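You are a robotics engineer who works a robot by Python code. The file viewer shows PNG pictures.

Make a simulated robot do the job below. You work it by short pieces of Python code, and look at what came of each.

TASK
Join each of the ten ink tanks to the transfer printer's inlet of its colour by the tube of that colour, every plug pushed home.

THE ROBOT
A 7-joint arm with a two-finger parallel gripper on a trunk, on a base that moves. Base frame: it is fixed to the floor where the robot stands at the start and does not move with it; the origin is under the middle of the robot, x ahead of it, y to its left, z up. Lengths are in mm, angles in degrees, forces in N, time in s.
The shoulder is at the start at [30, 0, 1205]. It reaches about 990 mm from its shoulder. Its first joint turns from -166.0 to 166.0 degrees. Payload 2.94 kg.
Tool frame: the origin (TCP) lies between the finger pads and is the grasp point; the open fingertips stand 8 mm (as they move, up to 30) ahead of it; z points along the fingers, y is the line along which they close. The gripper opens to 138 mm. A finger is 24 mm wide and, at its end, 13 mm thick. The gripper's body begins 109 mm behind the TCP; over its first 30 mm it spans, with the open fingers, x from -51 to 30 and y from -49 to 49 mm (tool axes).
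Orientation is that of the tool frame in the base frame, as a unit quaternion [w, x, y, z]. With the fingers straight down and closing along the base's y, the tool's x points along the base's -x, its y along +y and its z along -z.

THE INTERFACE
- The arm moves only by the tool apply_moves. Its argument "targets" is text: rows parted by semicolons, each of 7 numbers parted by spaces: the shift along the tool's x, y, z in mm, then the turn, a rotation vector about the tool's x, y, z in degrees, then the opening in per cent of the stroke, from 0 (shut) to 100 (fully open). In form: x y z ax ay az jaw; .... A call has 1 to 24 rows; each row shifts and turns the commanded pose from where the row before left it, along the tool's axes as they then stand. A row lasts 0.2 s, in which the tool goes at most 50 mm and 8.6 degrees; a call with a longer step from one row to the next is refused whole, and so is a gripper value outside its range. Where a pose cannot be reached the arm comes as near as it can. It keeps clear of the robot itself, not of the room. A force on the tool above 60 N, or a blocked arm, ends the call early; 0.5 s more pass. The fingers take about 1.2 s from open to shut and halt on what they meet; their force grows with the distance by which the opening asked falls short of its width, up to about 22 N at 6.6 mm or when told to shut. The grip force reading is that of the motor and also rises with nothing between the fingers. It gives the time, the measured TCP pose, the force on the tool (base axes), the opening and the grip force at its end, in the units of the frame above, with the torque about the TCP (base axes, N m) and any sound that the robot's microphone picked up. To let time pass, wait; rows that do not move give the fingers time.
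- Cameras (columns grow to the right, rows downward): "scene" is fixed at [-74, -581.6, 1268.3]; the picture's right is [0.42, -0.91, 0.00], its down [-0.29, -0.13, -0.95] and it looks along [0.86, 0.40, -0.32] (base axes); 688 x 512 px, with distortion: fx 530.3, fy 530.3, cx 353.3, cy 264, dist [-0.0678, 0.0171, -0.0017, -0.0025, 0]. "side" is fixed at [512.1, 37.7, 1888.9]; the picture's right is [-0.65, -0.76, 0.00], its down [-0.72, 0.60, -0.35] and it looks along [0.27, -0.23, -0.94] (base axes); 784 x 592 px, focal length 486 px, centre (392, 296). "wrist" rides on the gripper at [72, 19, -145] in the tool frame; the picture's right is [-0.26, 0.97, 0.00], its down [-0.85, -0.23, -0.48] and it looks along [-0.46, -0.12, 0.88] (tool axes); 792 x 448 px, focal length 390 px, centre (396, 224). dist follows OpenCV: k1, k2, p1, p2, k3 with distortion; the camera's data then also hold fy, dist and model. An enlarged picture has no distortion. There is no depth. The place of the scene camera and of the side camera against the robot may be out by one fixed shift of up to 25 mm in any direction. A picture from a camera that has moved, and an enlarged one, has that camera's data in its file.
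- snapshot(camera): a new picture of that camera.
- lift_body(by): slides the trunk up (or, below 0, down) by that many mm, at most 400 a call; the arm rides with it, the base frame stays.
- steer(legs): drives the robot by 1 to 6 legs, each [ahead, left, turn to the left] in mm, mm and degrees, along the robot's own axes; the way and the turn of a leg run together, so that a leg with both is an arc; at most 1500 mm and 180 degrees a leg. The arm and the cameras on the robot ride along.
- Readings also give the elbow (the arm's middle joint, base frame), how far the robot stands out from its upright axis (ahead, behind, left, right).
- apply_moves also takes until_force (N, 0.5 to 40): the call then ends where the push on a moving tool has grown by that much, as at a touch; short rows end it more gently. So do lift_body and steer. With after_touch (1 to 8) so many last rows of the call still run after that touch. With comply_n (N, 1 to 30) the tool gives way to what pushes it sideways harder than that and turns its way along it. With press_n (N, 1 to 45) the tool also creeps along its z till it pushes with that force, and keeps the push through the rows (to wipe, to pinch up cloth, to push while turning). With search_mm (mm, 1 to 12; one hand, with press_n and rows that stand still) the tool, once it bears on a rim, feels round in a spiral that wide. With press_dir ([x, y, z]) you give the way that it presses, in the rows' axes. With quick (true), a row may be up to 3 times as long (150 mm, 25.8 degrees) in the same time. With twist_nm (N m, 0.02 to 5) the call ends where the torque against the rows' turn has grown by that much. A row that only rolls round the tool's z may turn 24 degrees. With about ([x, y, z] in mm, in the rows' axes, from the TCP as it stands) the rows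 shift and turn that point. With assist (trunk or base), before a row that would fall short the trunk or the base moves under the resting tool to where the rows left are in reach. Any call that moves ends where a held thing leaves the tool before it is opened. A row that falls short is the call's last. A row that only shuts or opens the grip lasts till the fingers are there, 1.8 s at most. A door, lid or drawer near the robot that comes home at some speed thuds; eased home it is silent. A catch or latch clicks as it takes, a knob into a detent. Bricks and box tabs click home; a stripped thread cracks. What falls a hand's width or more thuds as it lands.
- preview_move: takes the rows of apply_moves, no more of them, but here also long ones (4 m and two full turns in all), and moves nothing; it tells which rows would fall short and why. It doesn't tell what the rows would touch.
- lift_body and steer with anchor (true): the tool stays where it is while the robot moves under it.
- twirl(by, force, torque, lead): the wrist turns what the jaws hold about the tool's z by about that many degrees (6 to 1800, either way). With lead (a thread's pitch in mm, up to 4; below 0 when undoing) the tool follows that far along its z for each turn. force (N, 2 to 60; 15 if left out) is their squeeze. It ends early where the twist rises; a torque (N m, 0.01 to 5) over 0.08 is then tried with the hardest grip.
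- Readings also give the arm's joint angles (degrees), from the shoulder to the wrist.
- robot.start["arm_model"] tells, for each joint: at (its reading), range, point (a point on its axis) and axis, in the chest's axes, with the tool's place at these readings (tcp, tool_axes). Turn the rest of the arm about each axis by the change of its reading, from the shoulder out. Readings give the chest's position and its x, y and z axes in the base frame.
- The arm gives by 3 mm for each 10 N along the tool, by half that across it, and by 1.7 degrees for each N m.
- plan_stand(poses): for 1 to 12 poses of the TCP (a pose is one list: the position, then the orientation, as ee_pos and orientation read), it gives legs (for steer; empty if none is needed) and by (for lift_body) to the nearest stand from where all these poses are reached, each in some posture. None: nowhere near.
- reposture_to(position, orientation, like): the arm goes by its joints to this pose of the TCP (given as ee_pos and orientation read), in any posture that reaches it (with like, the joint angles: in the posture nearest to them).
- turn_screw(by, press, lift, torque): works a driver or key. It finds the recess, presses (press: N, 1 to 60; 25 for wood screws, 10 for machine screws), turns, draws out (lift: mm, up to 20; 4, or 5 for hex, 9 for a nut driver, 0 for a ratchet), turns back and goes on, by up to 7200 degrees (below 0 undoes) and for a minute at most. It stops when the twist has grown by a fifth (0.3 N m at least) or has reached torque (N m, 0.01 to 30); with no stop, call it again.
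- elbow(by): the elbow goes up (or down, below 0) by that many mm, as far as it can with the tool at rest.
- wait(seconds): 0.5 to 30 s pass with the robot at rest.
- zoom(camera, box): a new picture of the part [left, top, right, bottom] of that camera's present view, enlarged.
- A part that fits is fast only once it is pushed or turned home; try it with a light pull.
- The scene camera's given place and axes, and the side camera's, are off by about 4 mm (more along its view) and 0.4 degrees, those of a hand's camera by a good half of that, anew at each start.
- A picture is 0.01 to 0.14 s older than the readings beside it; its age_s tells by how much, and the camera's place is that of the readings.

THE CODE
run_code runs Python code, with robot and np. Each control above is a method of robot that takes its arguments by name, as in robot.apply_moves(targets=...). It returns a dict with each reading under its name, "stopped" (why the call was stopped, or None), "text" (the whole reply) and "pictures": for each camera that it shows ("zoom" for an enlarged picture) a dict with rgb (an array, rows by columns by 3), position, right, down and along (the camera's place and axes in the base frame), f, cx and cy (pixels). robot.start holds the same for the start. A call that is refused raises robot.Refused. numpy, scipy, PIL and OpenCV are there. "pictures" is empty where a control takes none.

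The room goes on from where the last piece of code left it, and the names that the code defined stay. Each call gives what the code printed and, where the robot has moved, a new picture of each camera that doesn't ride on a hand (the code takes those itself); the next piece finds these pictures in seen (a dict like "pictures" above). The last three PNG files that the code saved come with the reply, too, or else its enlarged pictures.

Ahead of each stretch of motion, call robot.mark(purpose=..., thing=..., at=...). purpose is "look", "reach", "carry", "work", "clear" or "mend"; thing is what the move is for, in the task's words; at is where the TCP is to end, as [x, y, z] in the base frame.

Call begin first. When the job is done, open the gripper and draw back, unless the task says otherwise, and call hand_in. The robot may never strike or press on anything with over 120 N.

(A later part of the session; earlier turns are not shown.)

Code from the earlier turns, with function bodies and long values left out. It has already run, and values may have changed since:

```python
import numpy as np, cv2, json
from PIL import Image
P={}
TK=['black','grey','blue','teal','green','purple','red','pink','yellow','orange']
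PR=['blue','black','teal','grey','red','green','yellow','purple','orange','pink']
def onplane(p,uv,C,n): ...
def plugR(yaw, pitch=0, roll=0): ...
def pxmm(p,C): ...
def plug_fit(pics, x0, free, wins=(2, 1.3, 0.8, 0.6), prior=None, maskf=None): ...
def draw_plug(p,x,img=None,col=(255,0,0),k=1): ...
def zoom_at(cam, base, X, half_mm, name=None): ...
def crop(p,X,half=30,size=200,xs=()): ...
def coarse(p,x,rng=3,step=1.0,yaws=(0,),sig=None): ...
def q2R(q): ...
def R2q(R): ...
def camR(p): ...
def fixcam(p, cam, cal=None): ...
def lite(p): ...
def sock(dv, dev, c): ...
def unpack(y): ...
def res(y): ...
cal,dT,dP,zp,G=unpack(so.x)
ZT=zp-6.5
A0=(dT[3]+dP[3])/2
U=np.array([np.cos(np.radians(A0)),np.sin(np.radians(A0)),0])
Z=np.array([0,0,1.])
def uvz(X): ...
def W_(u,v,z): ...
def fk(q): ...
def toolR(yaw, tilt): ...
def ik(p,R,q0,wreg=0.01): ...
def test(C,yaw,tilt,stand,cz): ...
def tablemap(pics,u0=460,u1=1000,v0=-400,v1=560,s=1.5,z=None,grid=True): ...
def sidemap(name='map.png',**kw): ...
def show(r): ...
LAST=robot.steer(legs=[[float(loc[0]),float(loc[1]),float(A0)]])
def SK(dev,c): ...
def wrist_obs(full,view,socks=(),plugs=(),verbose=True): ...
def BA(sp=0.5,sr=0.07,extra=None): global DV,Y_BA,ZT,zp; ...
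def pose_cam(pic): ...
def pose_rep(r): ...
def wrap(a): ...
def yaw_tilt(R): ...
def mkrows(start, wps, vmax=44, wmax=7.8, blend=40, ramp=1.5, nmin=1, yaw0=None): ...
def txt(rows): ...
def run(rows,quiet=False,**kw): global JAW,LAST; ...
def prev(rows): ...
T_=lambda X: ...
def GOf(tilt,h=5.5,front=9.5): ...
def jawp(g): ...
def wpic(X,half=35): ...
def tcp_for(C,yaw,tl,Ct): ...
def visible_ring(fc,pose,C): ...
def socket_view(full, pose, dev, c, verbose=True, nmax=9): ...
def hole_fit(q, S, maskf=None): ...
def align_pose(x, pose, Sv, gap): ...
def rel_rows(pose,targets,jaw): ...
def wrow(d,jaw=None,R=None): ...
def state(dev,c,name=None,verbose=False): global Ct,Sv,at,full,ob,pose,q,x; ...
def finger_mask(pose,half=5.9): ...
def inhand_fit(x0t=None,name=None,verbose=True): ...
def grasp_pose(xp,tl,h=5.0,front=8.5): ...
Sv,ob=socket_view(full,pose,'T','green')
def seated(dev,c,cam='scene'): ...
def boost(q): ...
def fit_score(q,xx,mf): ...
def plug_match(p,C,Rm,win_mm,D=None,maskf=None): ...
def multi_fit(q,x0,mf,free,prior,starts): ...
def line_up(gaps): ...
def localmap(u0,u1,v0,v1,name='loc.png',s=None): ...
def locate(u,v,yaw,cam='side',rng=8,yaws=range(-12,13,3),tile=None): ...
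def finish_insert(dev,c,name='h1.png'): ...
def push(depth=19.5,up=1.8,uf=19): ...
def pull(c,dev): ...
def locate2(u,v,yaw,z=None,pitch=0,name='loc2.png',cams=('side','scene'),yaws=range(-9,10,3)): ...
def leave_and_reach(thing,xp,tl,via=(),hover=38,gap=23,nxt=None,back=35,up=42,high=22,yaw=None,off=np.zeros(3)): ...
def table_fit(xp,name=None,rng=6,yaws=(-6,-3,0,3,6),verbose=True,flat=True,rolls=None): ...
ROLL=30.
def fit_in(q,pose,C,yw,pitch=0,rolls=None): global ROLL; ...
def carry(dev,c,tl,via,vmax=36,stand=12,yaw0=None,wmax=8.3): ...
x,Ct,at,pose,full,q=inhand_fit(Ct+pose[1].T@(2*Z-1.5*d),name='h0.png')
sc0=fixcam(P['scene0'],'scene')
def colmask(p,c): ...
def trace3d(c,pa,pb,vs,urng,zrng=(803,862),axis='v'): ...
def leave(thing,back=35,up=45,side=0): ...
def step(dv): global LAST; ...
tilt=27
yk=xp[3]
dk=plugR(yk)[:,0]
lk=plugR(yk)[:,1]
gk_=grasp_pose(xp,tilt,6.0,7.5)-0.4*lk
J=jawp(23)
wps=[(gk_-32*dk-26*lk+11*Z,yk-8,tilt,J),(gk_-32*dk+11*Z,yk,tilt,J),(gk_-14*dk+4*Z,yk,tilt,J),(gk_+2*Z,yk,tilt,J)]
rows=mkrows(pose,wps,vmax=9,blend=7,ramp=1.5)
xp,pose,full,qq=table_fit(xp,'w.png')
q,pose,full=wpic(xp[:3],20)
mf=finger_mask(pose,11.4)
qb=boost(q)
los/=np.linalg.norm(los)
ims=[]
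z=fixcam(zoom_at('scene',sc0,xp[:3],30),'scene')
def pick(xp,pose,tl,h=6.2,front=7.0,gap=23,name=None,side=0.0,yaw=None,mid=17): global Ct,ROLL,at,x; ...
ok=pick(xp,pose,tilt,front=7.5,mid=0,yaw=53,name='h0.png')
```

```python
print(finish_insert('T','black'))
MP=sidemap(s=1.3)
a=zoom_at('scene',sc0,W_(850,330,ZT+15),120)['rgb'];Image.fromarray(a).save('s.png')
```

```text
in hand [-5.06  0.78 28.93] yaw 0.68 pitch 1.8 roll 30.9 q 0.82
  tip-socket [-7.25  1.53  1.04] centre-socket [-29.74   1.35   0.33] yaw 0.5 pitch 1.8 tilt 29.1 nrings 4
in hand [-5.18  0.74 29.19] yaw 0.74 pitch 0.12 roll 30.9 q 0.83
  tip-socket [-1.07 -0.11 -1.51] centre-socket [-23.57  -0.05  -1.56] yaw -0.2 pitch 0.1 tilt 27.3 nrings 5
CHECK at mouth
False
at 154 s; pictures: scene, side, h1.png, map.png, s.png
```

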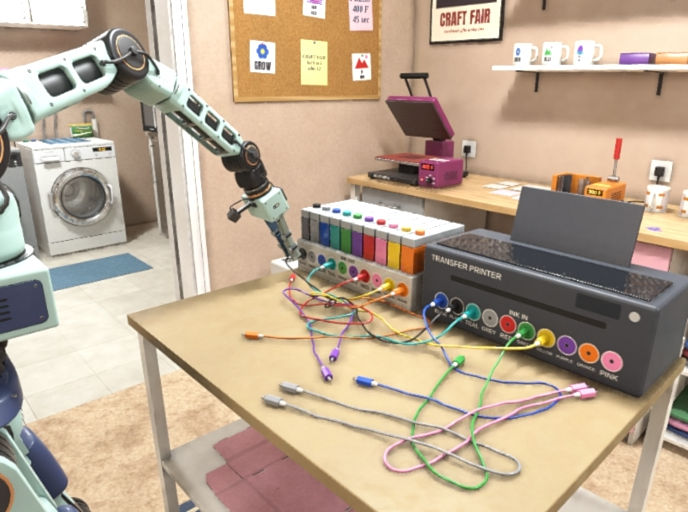

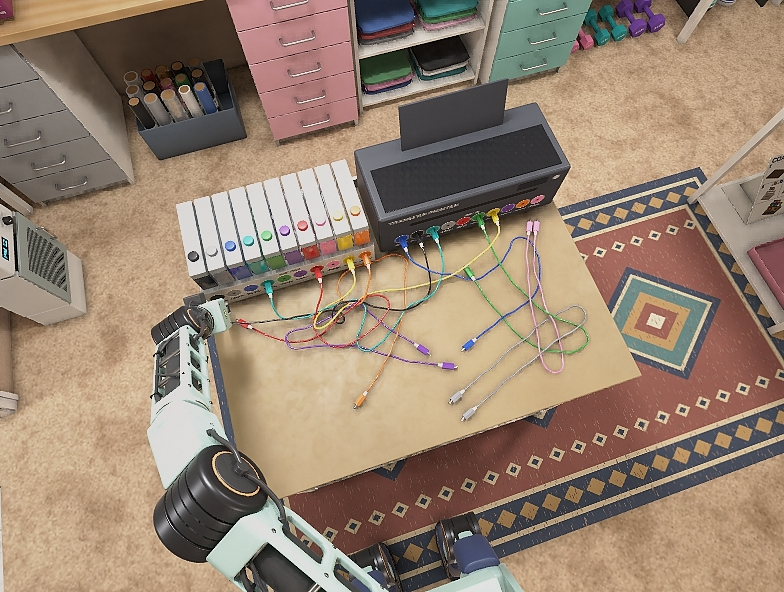

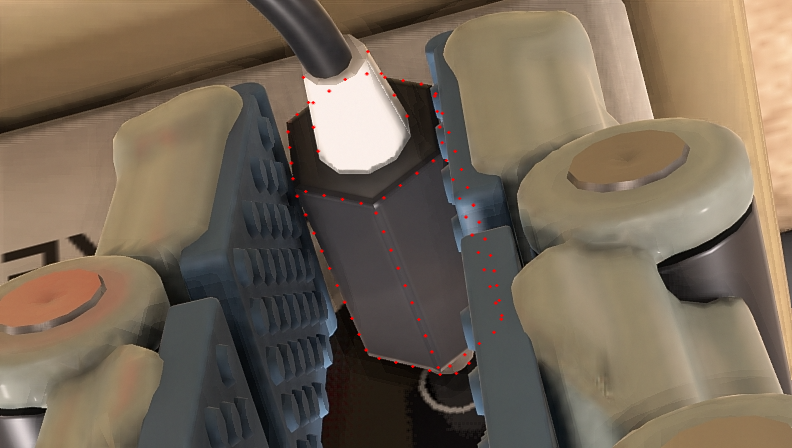

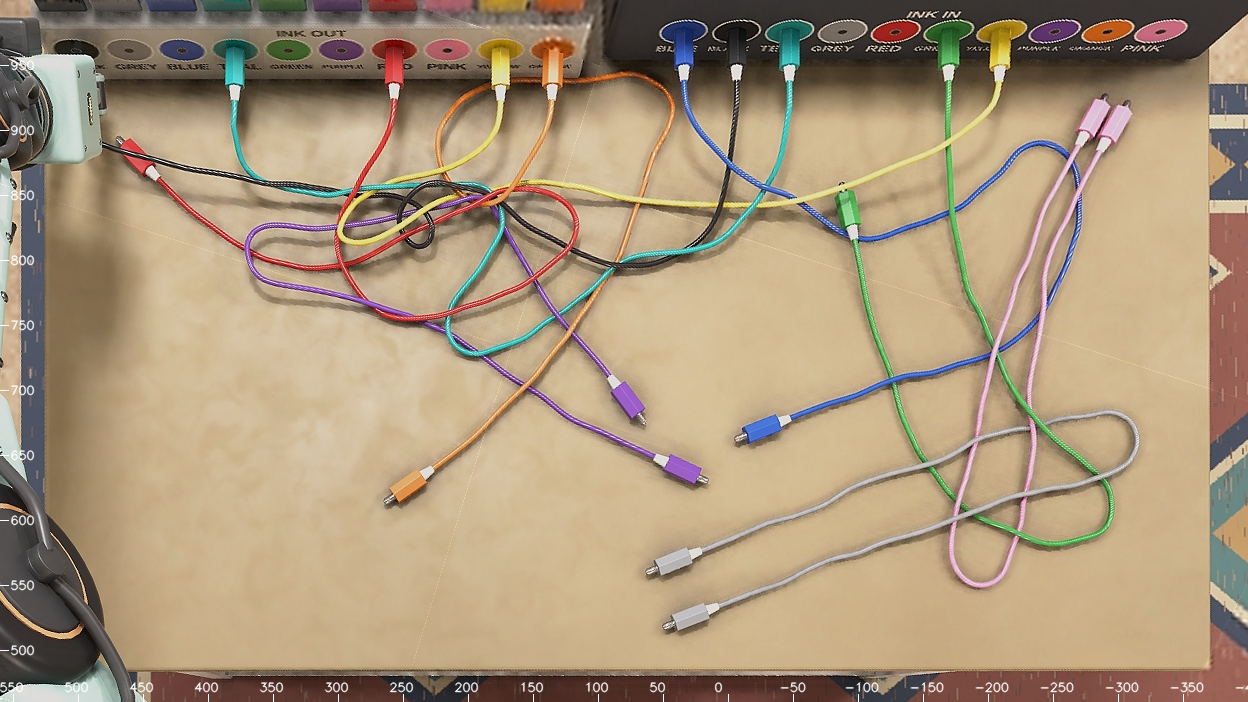

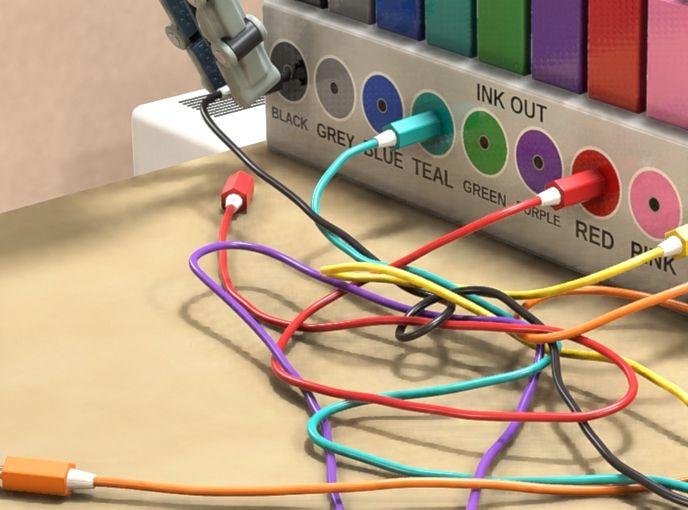

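```python
x[:3]+=0.6*Z-0.7*U
sn=push(up=1.4);e=state('T','black','h1.png');print(sn)
if sn: print(pull('black','T'))
Image.fromarray(robot.snapshot(camera='wrist')['pictures']['wrist']['rgb']).save('w.png')
```

```text
t 155.8 stop None uvz [907.88 488.96 873.3 ] F(uvz) [-17.69  -1.4    0.6 ] gap 15.1 21.8 q [-35.0, 71.0, -22.0, 58.0, 14.0, 30.0, 21.0]
  >> joints allow a turn about the tool's z of: [170.0, -230.0] | heard: snap
in hand [-2.95  0.65 26.95] yaw 0.57 pitch 0.63 roll 27.9 q 0.78
  tip-socket [ 8.3  -0.08  0.81] centre-socket [-14.2    0.05   0.57] yaw -0.3 pitch 0.6 tilt 25.8 nrings 5
True
t 156.9 stop None uvz [909.47 487.99 874.9 ] F(uvz) [ 6.93  2.08 -1.9 ] gap 15.1 21.9 q [-36.0, 69.0, -22.0, 62.0, 14.0, 26.0, 21.0]
  >> mean force: [7.38, -0.62, -2.83] | joints allow a turn about the tool's z of: [180.0, -230.0]
6.92938641621332
at 157 s; pictures: scene, side, h1.png, w.png
```

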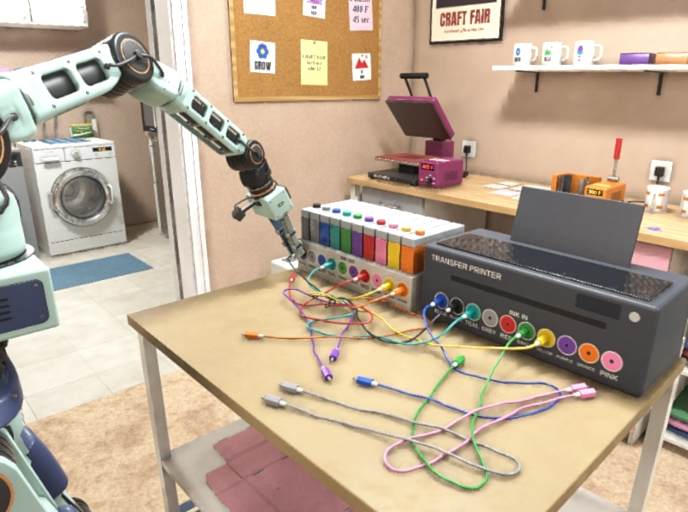

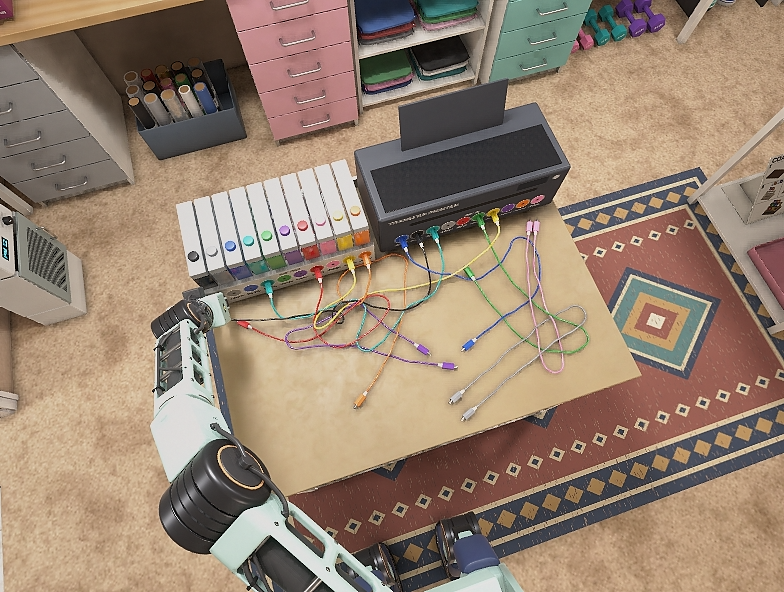

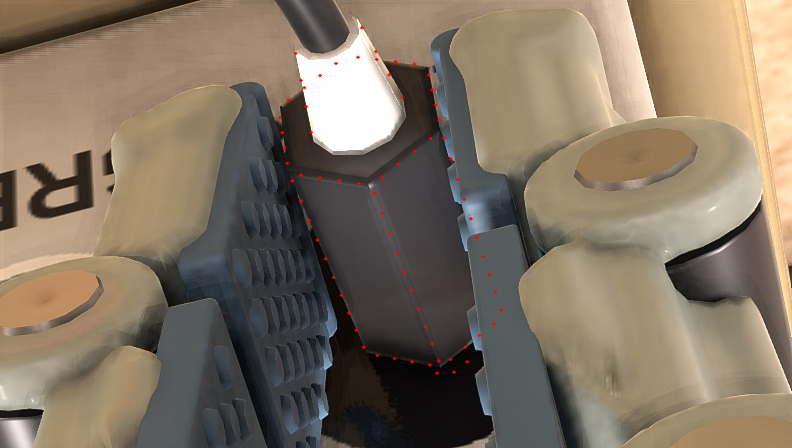

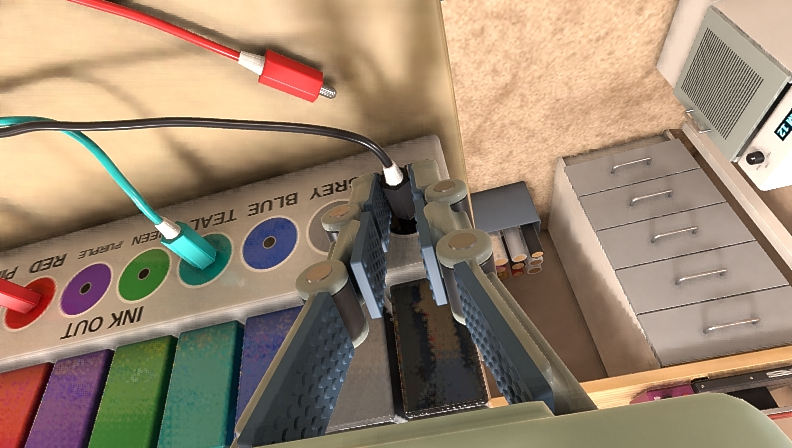

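```python
fc=fixcam(robot.snapshot(camera='wrist')['pictures']['wrist'],'wrist')
c0=uvz(onplane(fc,(292,76),[0,0,zp],Z));print(c0)
def table_fit(xp,name=None,rng=6,yaws=(-6,-3,0,3,6),verbose=True,flat=True,rolls=None):
    global XFREE
    q,pose,full=wpic(xp[:3],28)
    mf=finger_mask(pose,LAST['finger_gap']/2)
    near=min([(np.linalg.norm(SK(d_,c_)-xp[:3]),d_,c_) for d_,L in(('T',TK),('P',PR)) for c_ in L])
    Sv,ob=socket_view(full,pose,near[1],near[2],verbose=False,nmax=6);sh=Sv-SK(near[1],near[2])
    x0=xp.copy()
    if flat: x0[2]=zp+(sh[2] if len(ob)>=2 else 0)
    best=None
    for ro in(rolls or [x0[5]]):
        x0[5]=ro;x=coarse(q,x0,rng,0.5,yaws);d=plugR(x[3])[:,0];st=[np.r_[a*d,0,0,0] for a in(-1.5,0,1.5)]
        xx,qq=multi_fit(q,x,mf,[0,1,3,4,5],[3,3,1,3,2,8],st)
        if best is None or qq>best[1]: best=(xx,qq)
    x,qq=best
    xf,qf=multi_fit(q,x,mf,[0,1,2,3,4,5],[3,3,1.5,3,3,8],[np.zeros(6)]);XFREE=xf
    if verbose: print('view shift',uvz(sh),len(ob),'| plug',uvz(x[:3]),'yaw',round(wrap(x[3]-A0),1),'pitch',round(x[4],1),'roll',round(x[5],1),'q',round(qq,2),'| free',uvz(xf[:3]),'pitch',round(xf[4],1),'q',round(qf,2))
    if name:
        a=draw_plug(q,x);Image.fromarray(np.hstack([full['rgb'],a[:,172:620]])).save(name)
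    return x,pose,full,qq
xp,_,_,qq=table_fit(np.r_[W_(c0[0],c0[1],zp),A0+50,0,30],'w.png',yaws=range(-10,11,2),rolls=[0,15,30,45]);tilt=32
if qq>0.7:
    dk=plugR(xp[3])[:,0];lk=plugR(xp[3])[:,1]
    leave_and_reach('black tube plug',xp,tilt,nxt='red tube plug',back=32,up=34,hover=52,high=12,off=-50*dk+3*lk)
    xp,pose,full,qq=table_fit(xp,'w.png')
```

```text
[876.46 453.4  808.02]
view shift [-0.82 -0.64  1.05] 5 | plug [876.28 453.09 809.07] yaw 45.1 pitch 0.4 roll 28.1 q 0.88 | free [876.47 453.02 808.78] pitch 0.8 q 0.87
t 160.6 stop None uvz [821.32 407.11 887.  ] F(uvz) [ 0.86 -1.05  0.3 ] gap 22.8 0.1 q [11.0, 57.0, 27.0, 94.0, -9.0, 9.0, -36.0]
  >> joints allow a turn about the tool's z of: [280.0, -190.0]
view shift [-0.69 -1.42 -0.47] 3 | plug [876.41 452.53 807.55] yaw 44.3 pitch -0.1 roll 26.6 q 0.68 | free [875.73 451.97 808.23] pitch -0.5 q 0.67
at 161 s; pictures: scene, side, w.png
```

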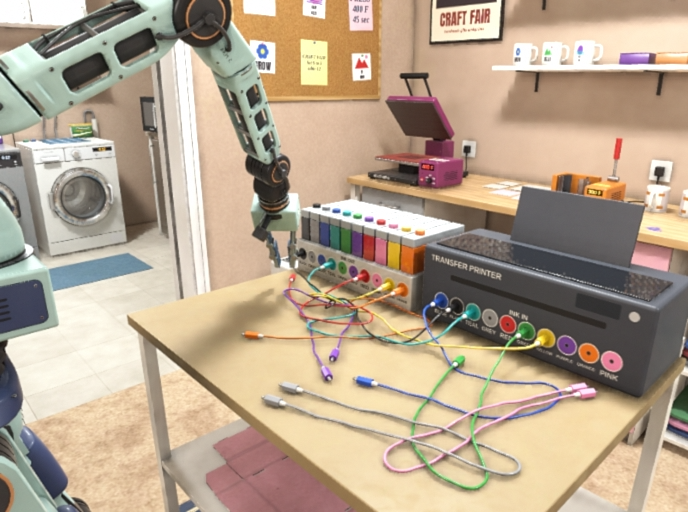

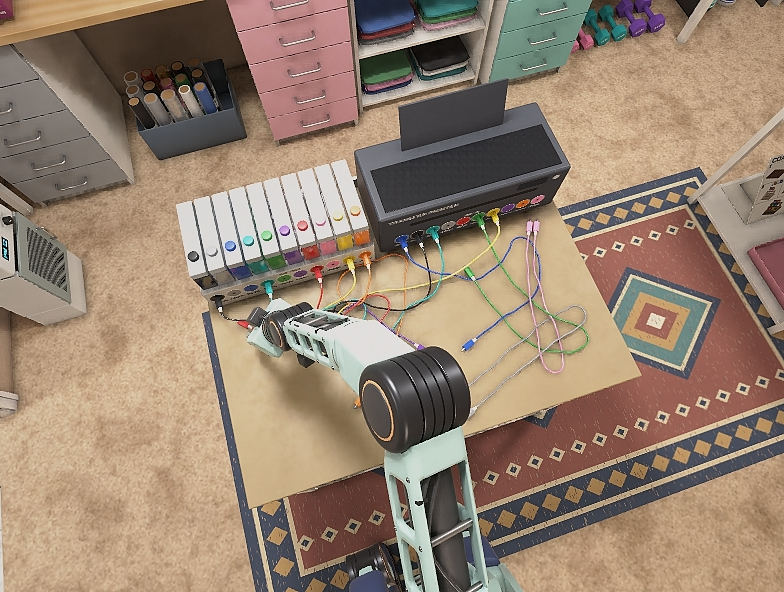

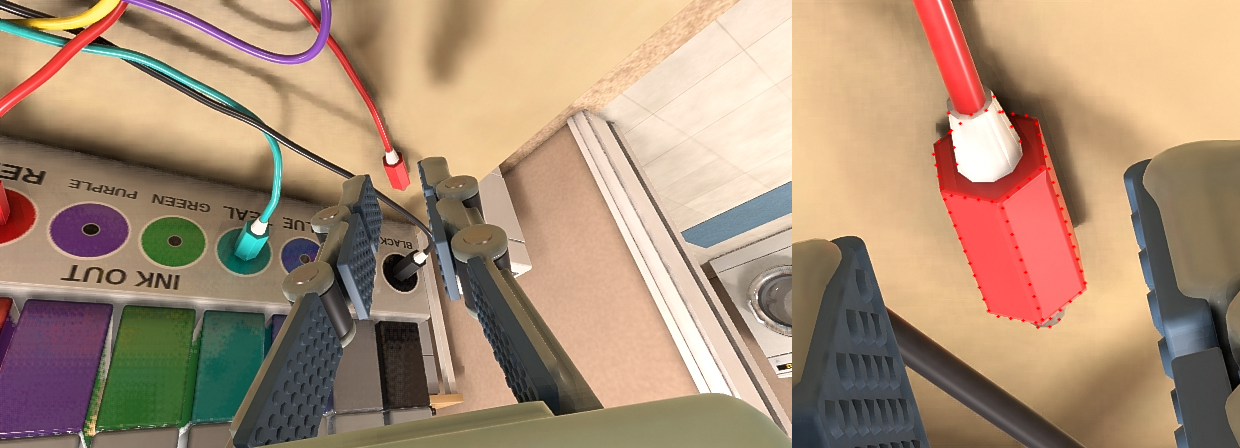

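```python
yk=A0+44.8;xp[3]=yk;dk=plugR(yk)[:,0];lk=plugR(yk)[:,1];gk_=grasp_pose(xp,tilt,6.2,7.5)-0.4*lk;J=jawp(23)
rows=mkrows(pose,[(gk_-42*dk+10*Z,yk,tilt,J),(gk_-14*dk+3*Z,yk,tilt,J),(gk_+1.5*Z,yk,tilt,J)],vmax=12,blend=12,ramp=1.5);run(rows)
xp,pose,full,qq=table_fit(xp,'w.png')
print('plug in tool',pose[1].T@(xp[:3]-pose[0]),GOf(tilt,6.2,7.5))
```

```text
t 162.9 stop None uvz [863.07 439.74 831.4 ] F(uvz) [-0.59 -0.13  0.1 ] gap 22.8 0.3 q [5.0, 68.0, 26.0, 80.0, -9.0, 10.0, -36.0]
  >> joints allow a turn about the tool's z of: [270.0, -180.0]
view shift [-1.25 -0.84  0.07] 2 | plug [876.23 456.51 808.09] yaw 43.0 pitch -0.3 roll 25.8 q 0.71 | free [874.68 455.3  809.37] pitch -0.8 q 0.74
plug in tool [-5.08  2.34 31.59] [-2.19  0.   29.55]
at 163 s; pictures: scene, side, w.png
```

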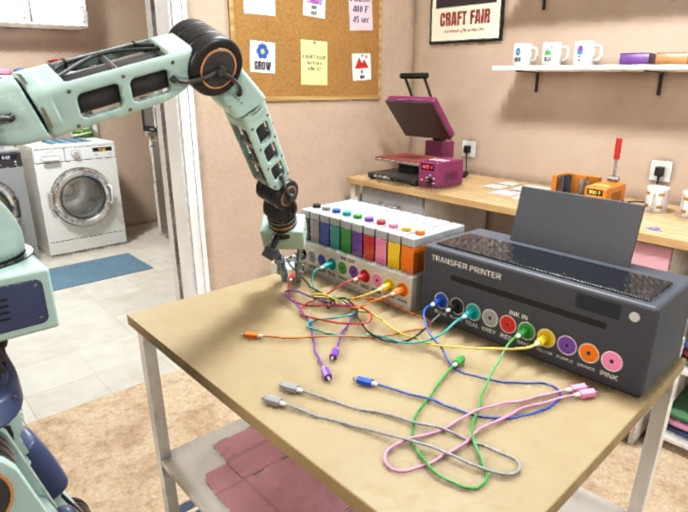

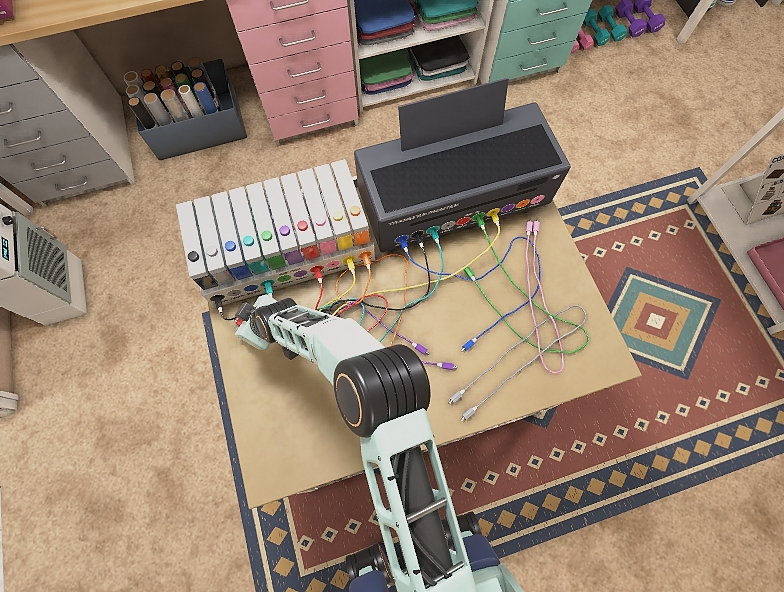

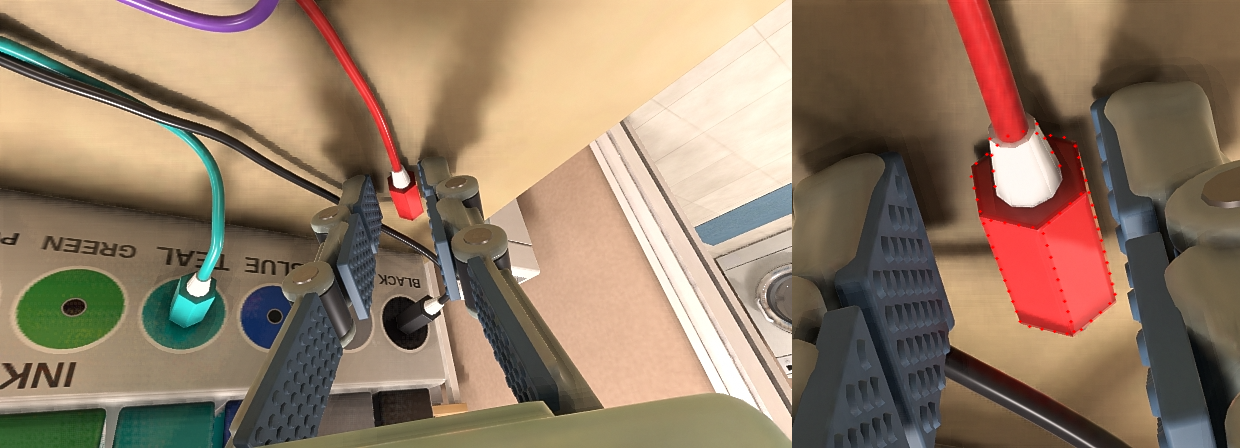

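```python
xp[:3]=(xp[:3]+XFREE[:3])/2;xp[2]=808.1
ok=pick(xp,pose,tilt,front=7.5,mid=0,name='h0.png')
if ok:
    c=uvz(x[:3]);d_=uvz(plugR(x[3])[:,0]);b=c-48*d_
    if carry('P','red',tilt-x[4],[(*(c-22*d_)[:2],815,43),(b[0],b[1],850,40),(805,370,905,25),(795,200,925,-10),(825,-20,905,-25),(893,-110,868,-3)],vmax=34):
        e=state('P','red','h1.png')
        MP=sidemap(s=1.3)
```

```text
down F [-0.37 -0.69  0.2 ]
t 164.6 stop None uvz [862.98 442.62 831.8 ] F(uvz) [-0.5  -0.64 -0.3 ] gap 15.2 21.7 q [3.0, 68.0, 24.0, 80.0, -8.0, 9.0, -34.0]
  >> mean force: [-0.95, -0.91, -0.08] | joints allow a turn about the tool's z of: [270.0, -190.0]
in hand [-1.96  0.79 28.64] yaw 0.78 pitch -0.56 roll 29.8 q 0.84
  h 6.9 front 8.2
t 169.7 stop None uvz [ 902.05 -115.62  874.6 ] F(uvz) [-0.35  0.07  0.2 ] gap 15.2 21.7 q [41.0, 73.0, 21.0, 57.0, 1.0, 25.0, -40.0]
  >> joints allow a turn about the tool's z of: [240.0, -160.0]
in hand [-1.77  0.94 28.29] yaw 0.98 pitch -0.04 roll 30.1 q 0.87
  tip-socket [-9.92  0.01  0.82] centre-socket [-32.42  -0.4    0.84] yaw 1.0 pitch -0.0 tilt 32.7 nrings 6
at 170 s; pictures: scene, side, h0.png, h1.png, map.png
```

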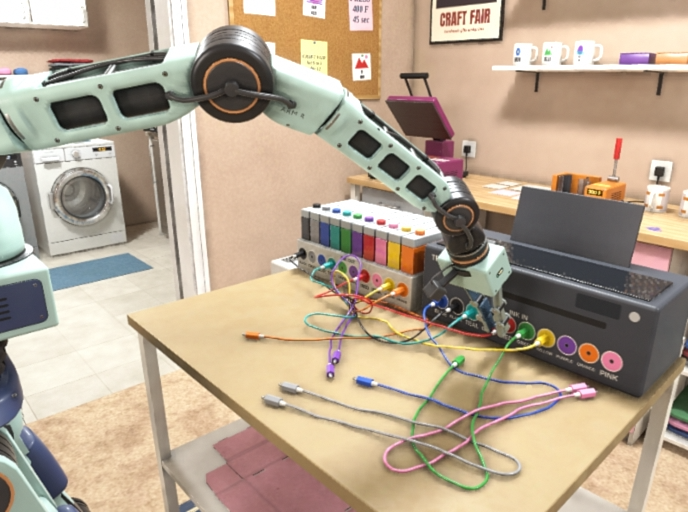

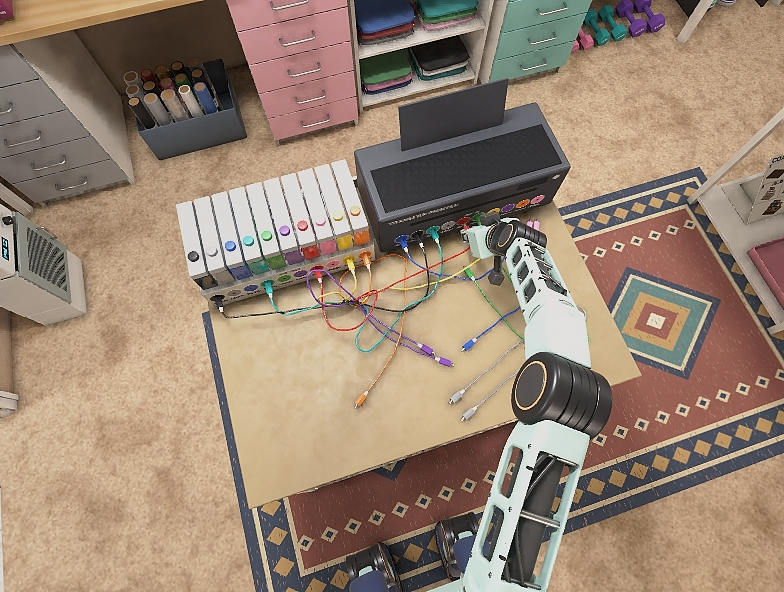

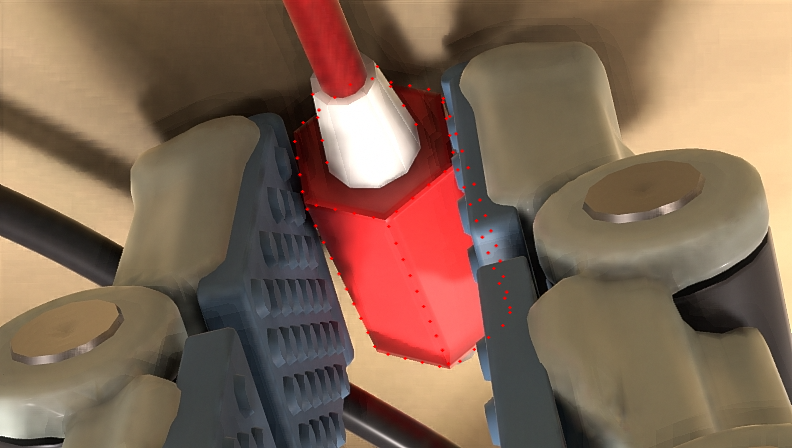

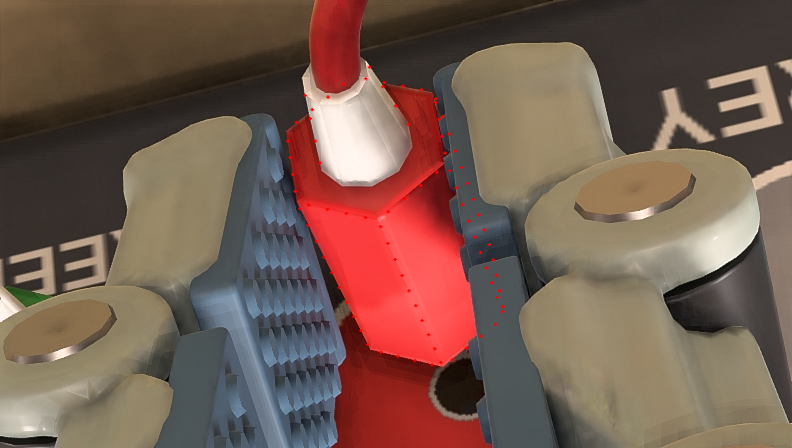

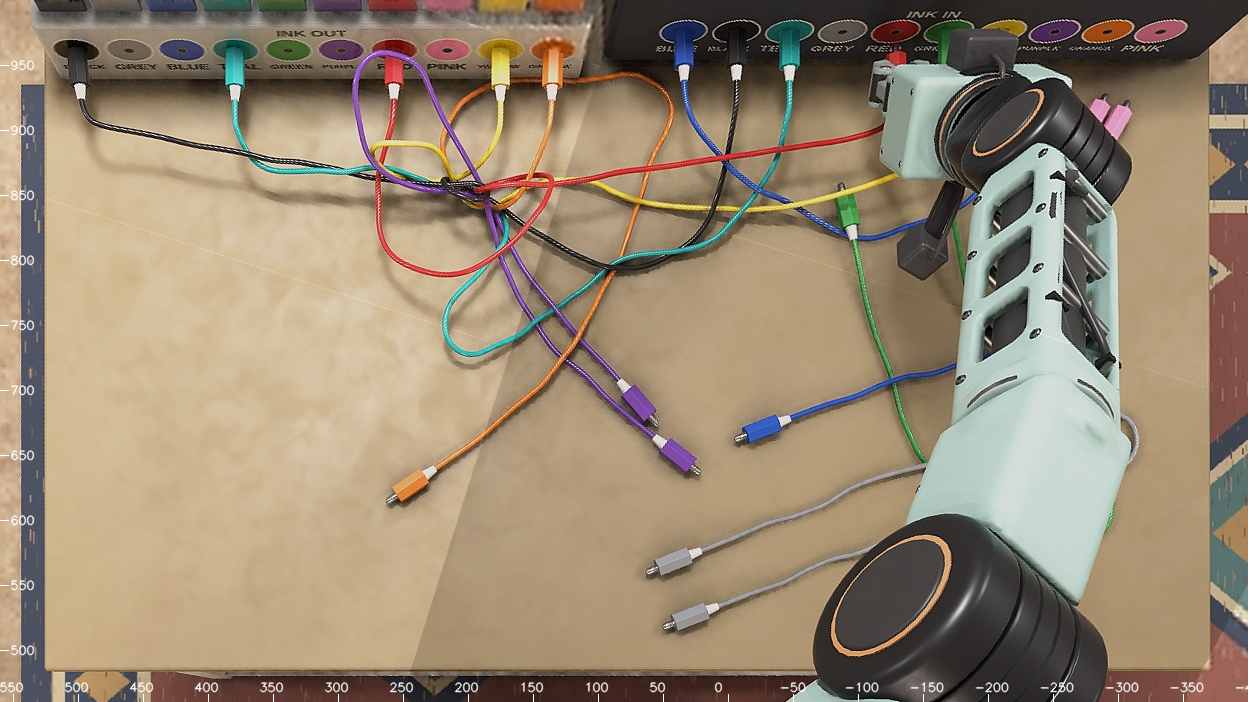

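```python
def finish_insert(dev,c,name='h1.png',fresh=True):
    where=c+' ink tank outlet' if dev=='T' else "printer's "+c+' inlet'
    e=state(dev,c) if fresh else uvz(x[:3]+22.5*plugR(*x[3:])[:,0]-Sv)
    if len(ob)<2 or abs(e[1])>6 or abs(e[2])>6 or abs(x[4])>5 or abs(x[3]-A0)>5 or fit_score(boost(q),x,finger_mask(pose))<0.62:
        Image.fromarray(draw_plug(q,x)).save(name);print('CHECK before push');return False
    robot.mark(purpose='work',thing='push the %s plug into the %s'%(c,where),at=align_pose(x,pose,Sv,-9)[0].round().tolist())
    g0=-e[0];line_up([g0-(g0-2.0)*k for k in(0.45,0.85,1)])
    e=state(dev,c)
    if abs(e[1])>1.8 or abs(e[2])>1.8: Image.fromarray(draw_plug(q,x)).save(name);print('CHECK at mouth');return False
    sn=push();e=state(dev,c)
    if not sn: Image.fromarray(draw_plug(q,x)).save(name);print('NO SNAP');return False
    f=pull(c,dev);print('pull holds',round(f,1));return f>3
print(finish_insert('P','red',fresh=False))
a=zoom_at('scene',sc0,W_(850,190,ZT+40),70)['rgb'];b=zoom_at('side',fixcam(P['side0'],'side'),W_(850,200,ZT+30),90)['rgb']
Image.fromarray(np.hstack([a[:510],b[40:550]])).save('s.png')
```

```text
in hand [-1.74  0.96 28.19] yaw 1.0 pitch 0.04 roll 30.2 q 0.89
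  tip-socket [-3.39  0.63 -0.41] centre-socket [-25.89   0.63  -0.43] yaw -0.0 pitch 0.0 tilt 32.8 nrings 6
t 172.9 stop stopped in row 9: the force on the tool changed by as much as was asked; the commanded pose now lies on the row's line, as far along as the tool got uvz [ 920.4  -113.73  874.6 ] F(uvz) [-3.18  0.64  1.  ] gap 15.2 22.4 q [38.0, 76.0, 19.0, 49.0, 1.0, 30.0, -37.0]
  >> joints allow a turn about the tool's z of: [240.0, -160.0] | heard: snap | stopped in row 9: the force on the tool changed by as much as was asked; the commanded pose now lies on the row's line, as far along as the tool got
in hand [-1.57  0.75 28.31] yaw 0.75 pitch 0.34 roll 30.1 q 0.8
  tip-socket [7.96 0.22 1.09] centre-socket [-14.54   0.28   0.96] yaw -0.2 pitch 0.3 tilt 31.8 nrings 6
t 174.1 stop None uvz [ 918.49 -113.54  875.5 ] F(uvz) [ 7.34 -0.78 -2.3 ] gap 15.2 21.8 q [39.0, 74.0, 19.0, 52.0, 1.0, 26.0, -38.0]
  >> mean force: [6.44, -3.22, -2.09] | joints allow a turn about the tool's z of: [240.0, -160.0]
pull holds 7.3
True
at 174 s; pictures: scene, side, s.png
```

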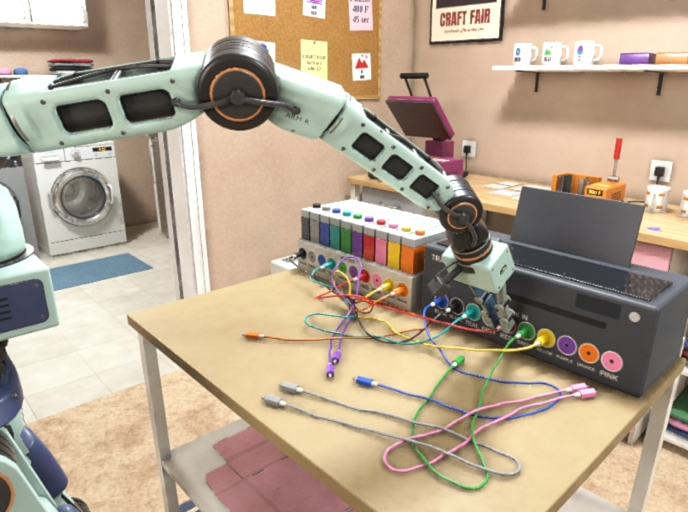

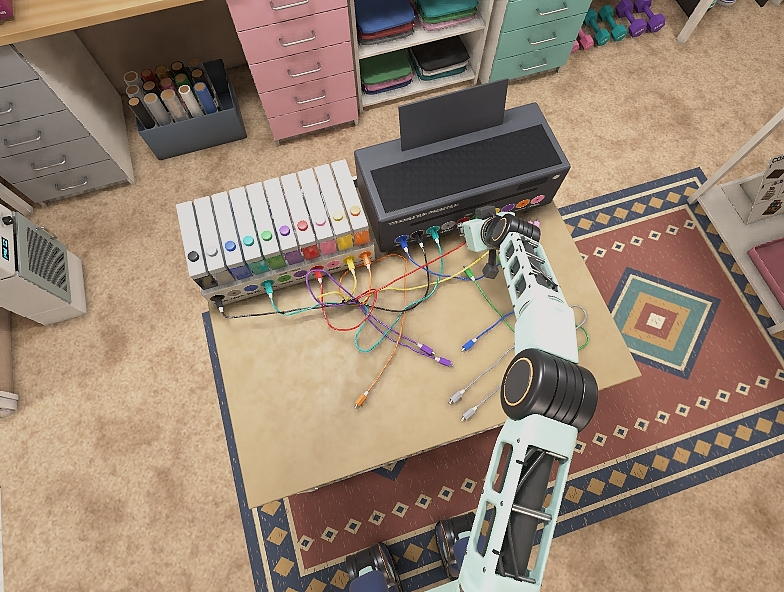

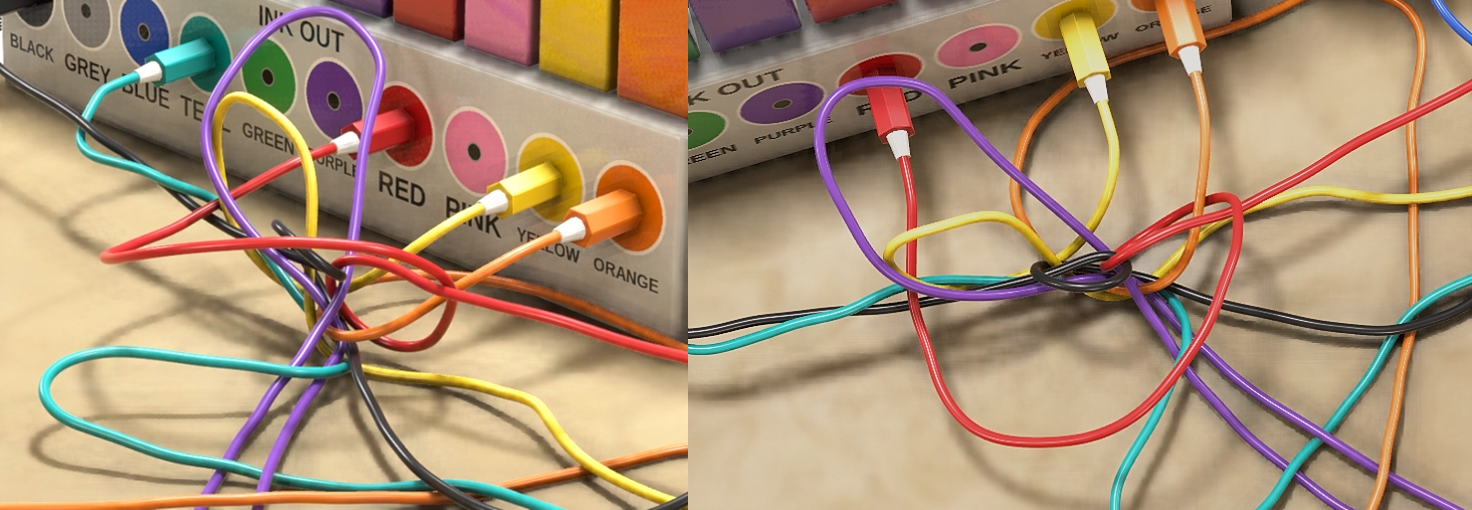

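```python
xg=locate2(835,-92,14,cams=('scene',),name=None,yaws=range(-12,13,3))
xg=locate2(*uvz(xg[:3])[:2],wrap(xg[3]-A0),name='loc2.png')
zs_=fixcam(zoom_at('side',fixcam(P['side0'],'side'),W_(830,-70,820),100),'side');zc_=fixcam(zoom_at('scene',sc0,W_(830,-80,820),80),'scene')
Rg=plugR(xg[3])
for c,vs,ur in[('blue',range(-30,-125,-10),(790,870)),('yellow',range(-40,-125,-15),(810,880))]:
    tr=trace3d(c,zs_,zc_,vs,ur);print(c,[np.r_[(Rg.T@(W_(*t)-xg[:3]))[:2],t[2]-801.5].round().tolist() for t in tr])
Image.fromarray(np.hstack([zs_['rgb'][40:550],zc_['rgb'][:510]])).save('s.png')
```

```text
located [838.17 -89.5  808.02] yaw 10.0 pitch 0.0 roll 29 q 0.53
located [836.3  -90.24 808.65] yaw 12.0 pitch -2.9 roll 30 q 0.67
blue [[18.0, 58.0, 20.0], [18.0, 48.0, 10.0], [6.0, 40.0, 16.0], [3.0, 30.0, 8.0], [-4.0, 22.0, 4.0], [-10.0, 13.0, 4.0], [-21.0, -6.0, 4.0], [-22.0, -16.0, 2.0], [-23.0, -26.0, 4.0]]
yellow [[7.0, 50.0, 18.0], [6.0, 35.0, 22.0], [6.0, 19.0, 26.0], [6.0, 4.0, 28.0], [7.0, -12.0, 32.0], [9.0, -27.0, 34.0]]
at 174 s; pictures: loc2.png, s.png
```

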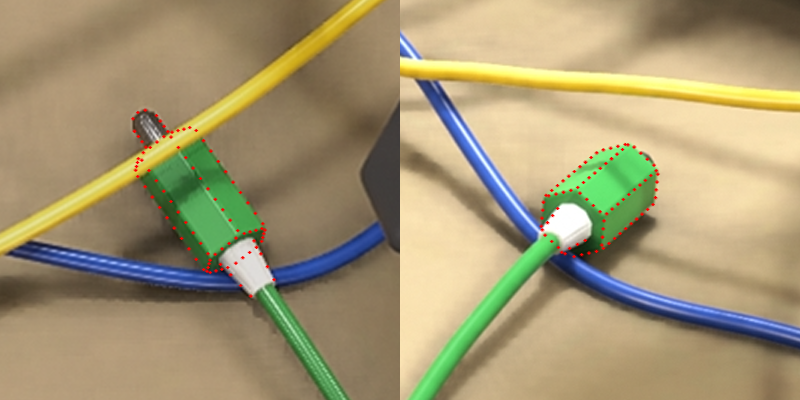

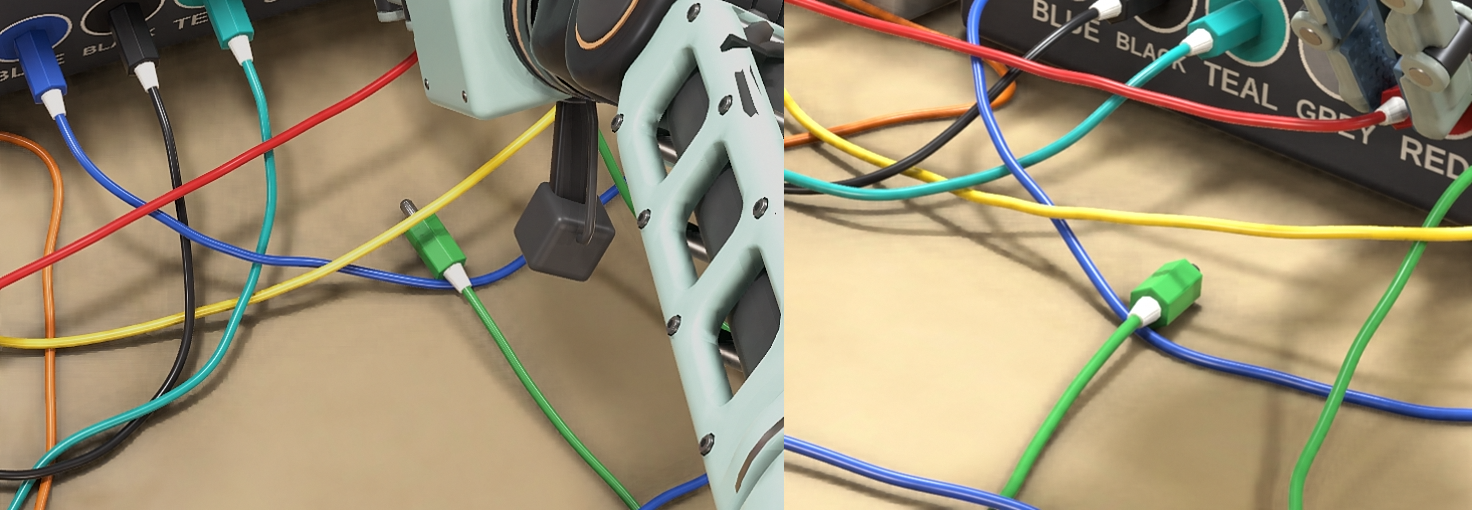

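```python
tilt=24;dk=plugR(xg[3])[:,0]
leave_and_reach('red tube plug',xg,tilt,nxt='green tube plug',back=30,up=38,hover=44,high=20,off=-22*dk)
xp,pose,full,qq=table_fit(xg,'w.png')
```

```text
t 176.9 stop None uvz [795.32 -98.21 878.5 ] F(uvz) [0.37 0.15 0.3 ] gap 22.6 0.1 q [49.0, 63.0, 23.0, 75.0, -3.0, 29.0, -51.0]
  >> joints allow a turn about the tool's z of: [260.0, -150.0]
view shift [-0.2   0.42  0.03] 4 | plug [836.63 -89.75 808.05] yaw 11.8 pitch -3.0 roll 30.1 q 0.85 | free [834.79 -89.93 809.81] pitch -3.3 q 0.86
at 177 s; pictures: scene, side, w.png
```

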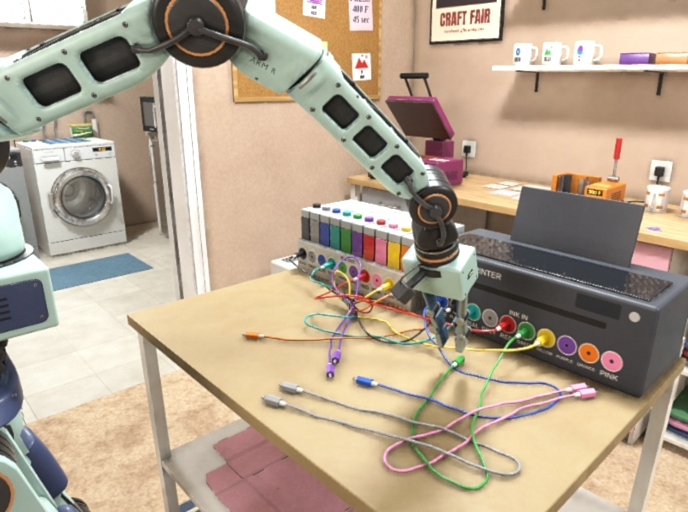

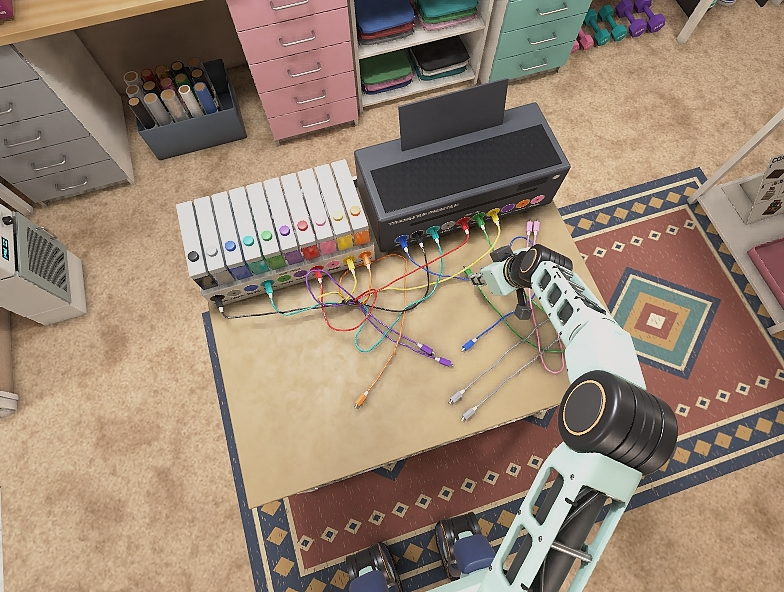

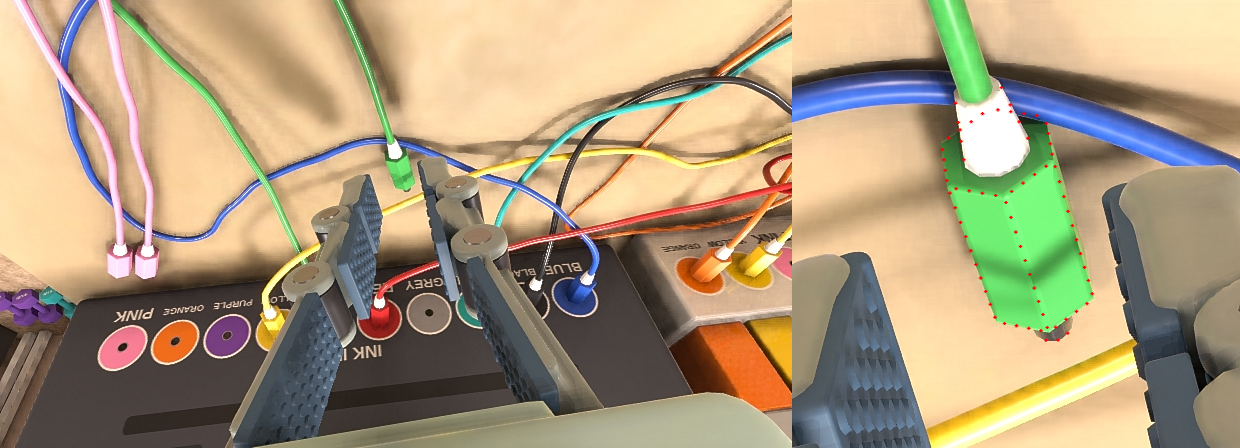

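```python
xp[:3]-=0.7*dk
yk=xp[3];dk=plugR(yk)[:,0];lk=plugR(yk)[:,1];gk_=grasp_pose(xp,tilt,6.0,7.0)-0.4*lk;J=jawp(22)
rows=mkrows(pose,[(gk_-12*dk+13*Z,yk,tilt,J),(gk_+16*dk+10*Z,yk,tilt,J),(gk_+16*dk+0.5*Z,yk,tilt,J),(gk_+0.5*Z,yk,tilt,J)],vmax=9,blend=5,ramp=1.5);run(rows)
xp,pose,full,qq=table_fit(xp,'w.png')
print('plug in tool',pose[1].T@(xp[:3]-pose[0]),GOf(tilt,6.2,7.0))
```

```text
t 179.5 stop None uvz [821.06 -92.98 835.1 ] F(uvz) [ 2.58 -0.24  3.5 ] gap 22.6 0.0 q [46.0, 70.0, 22.0, 68.0, -4.0, 28.0, -50.0]
  >> joints allow a turn about the tool's z of: [260.0, -150.0]
view shift [-0.15 -0.34  0.54] 3 | plug [836.71 -90.4  808.56] yaw 12.8 pitch -1.0 roll 30.1 q 0.85 | free [836.24 -90.47 808.72] pitch 0.2 q 0.86
plug in tool [-1.44  0.92 29.8 ] [-4.16  0.   28.41]
at 179 s; pictures: scene, side, w.png
```

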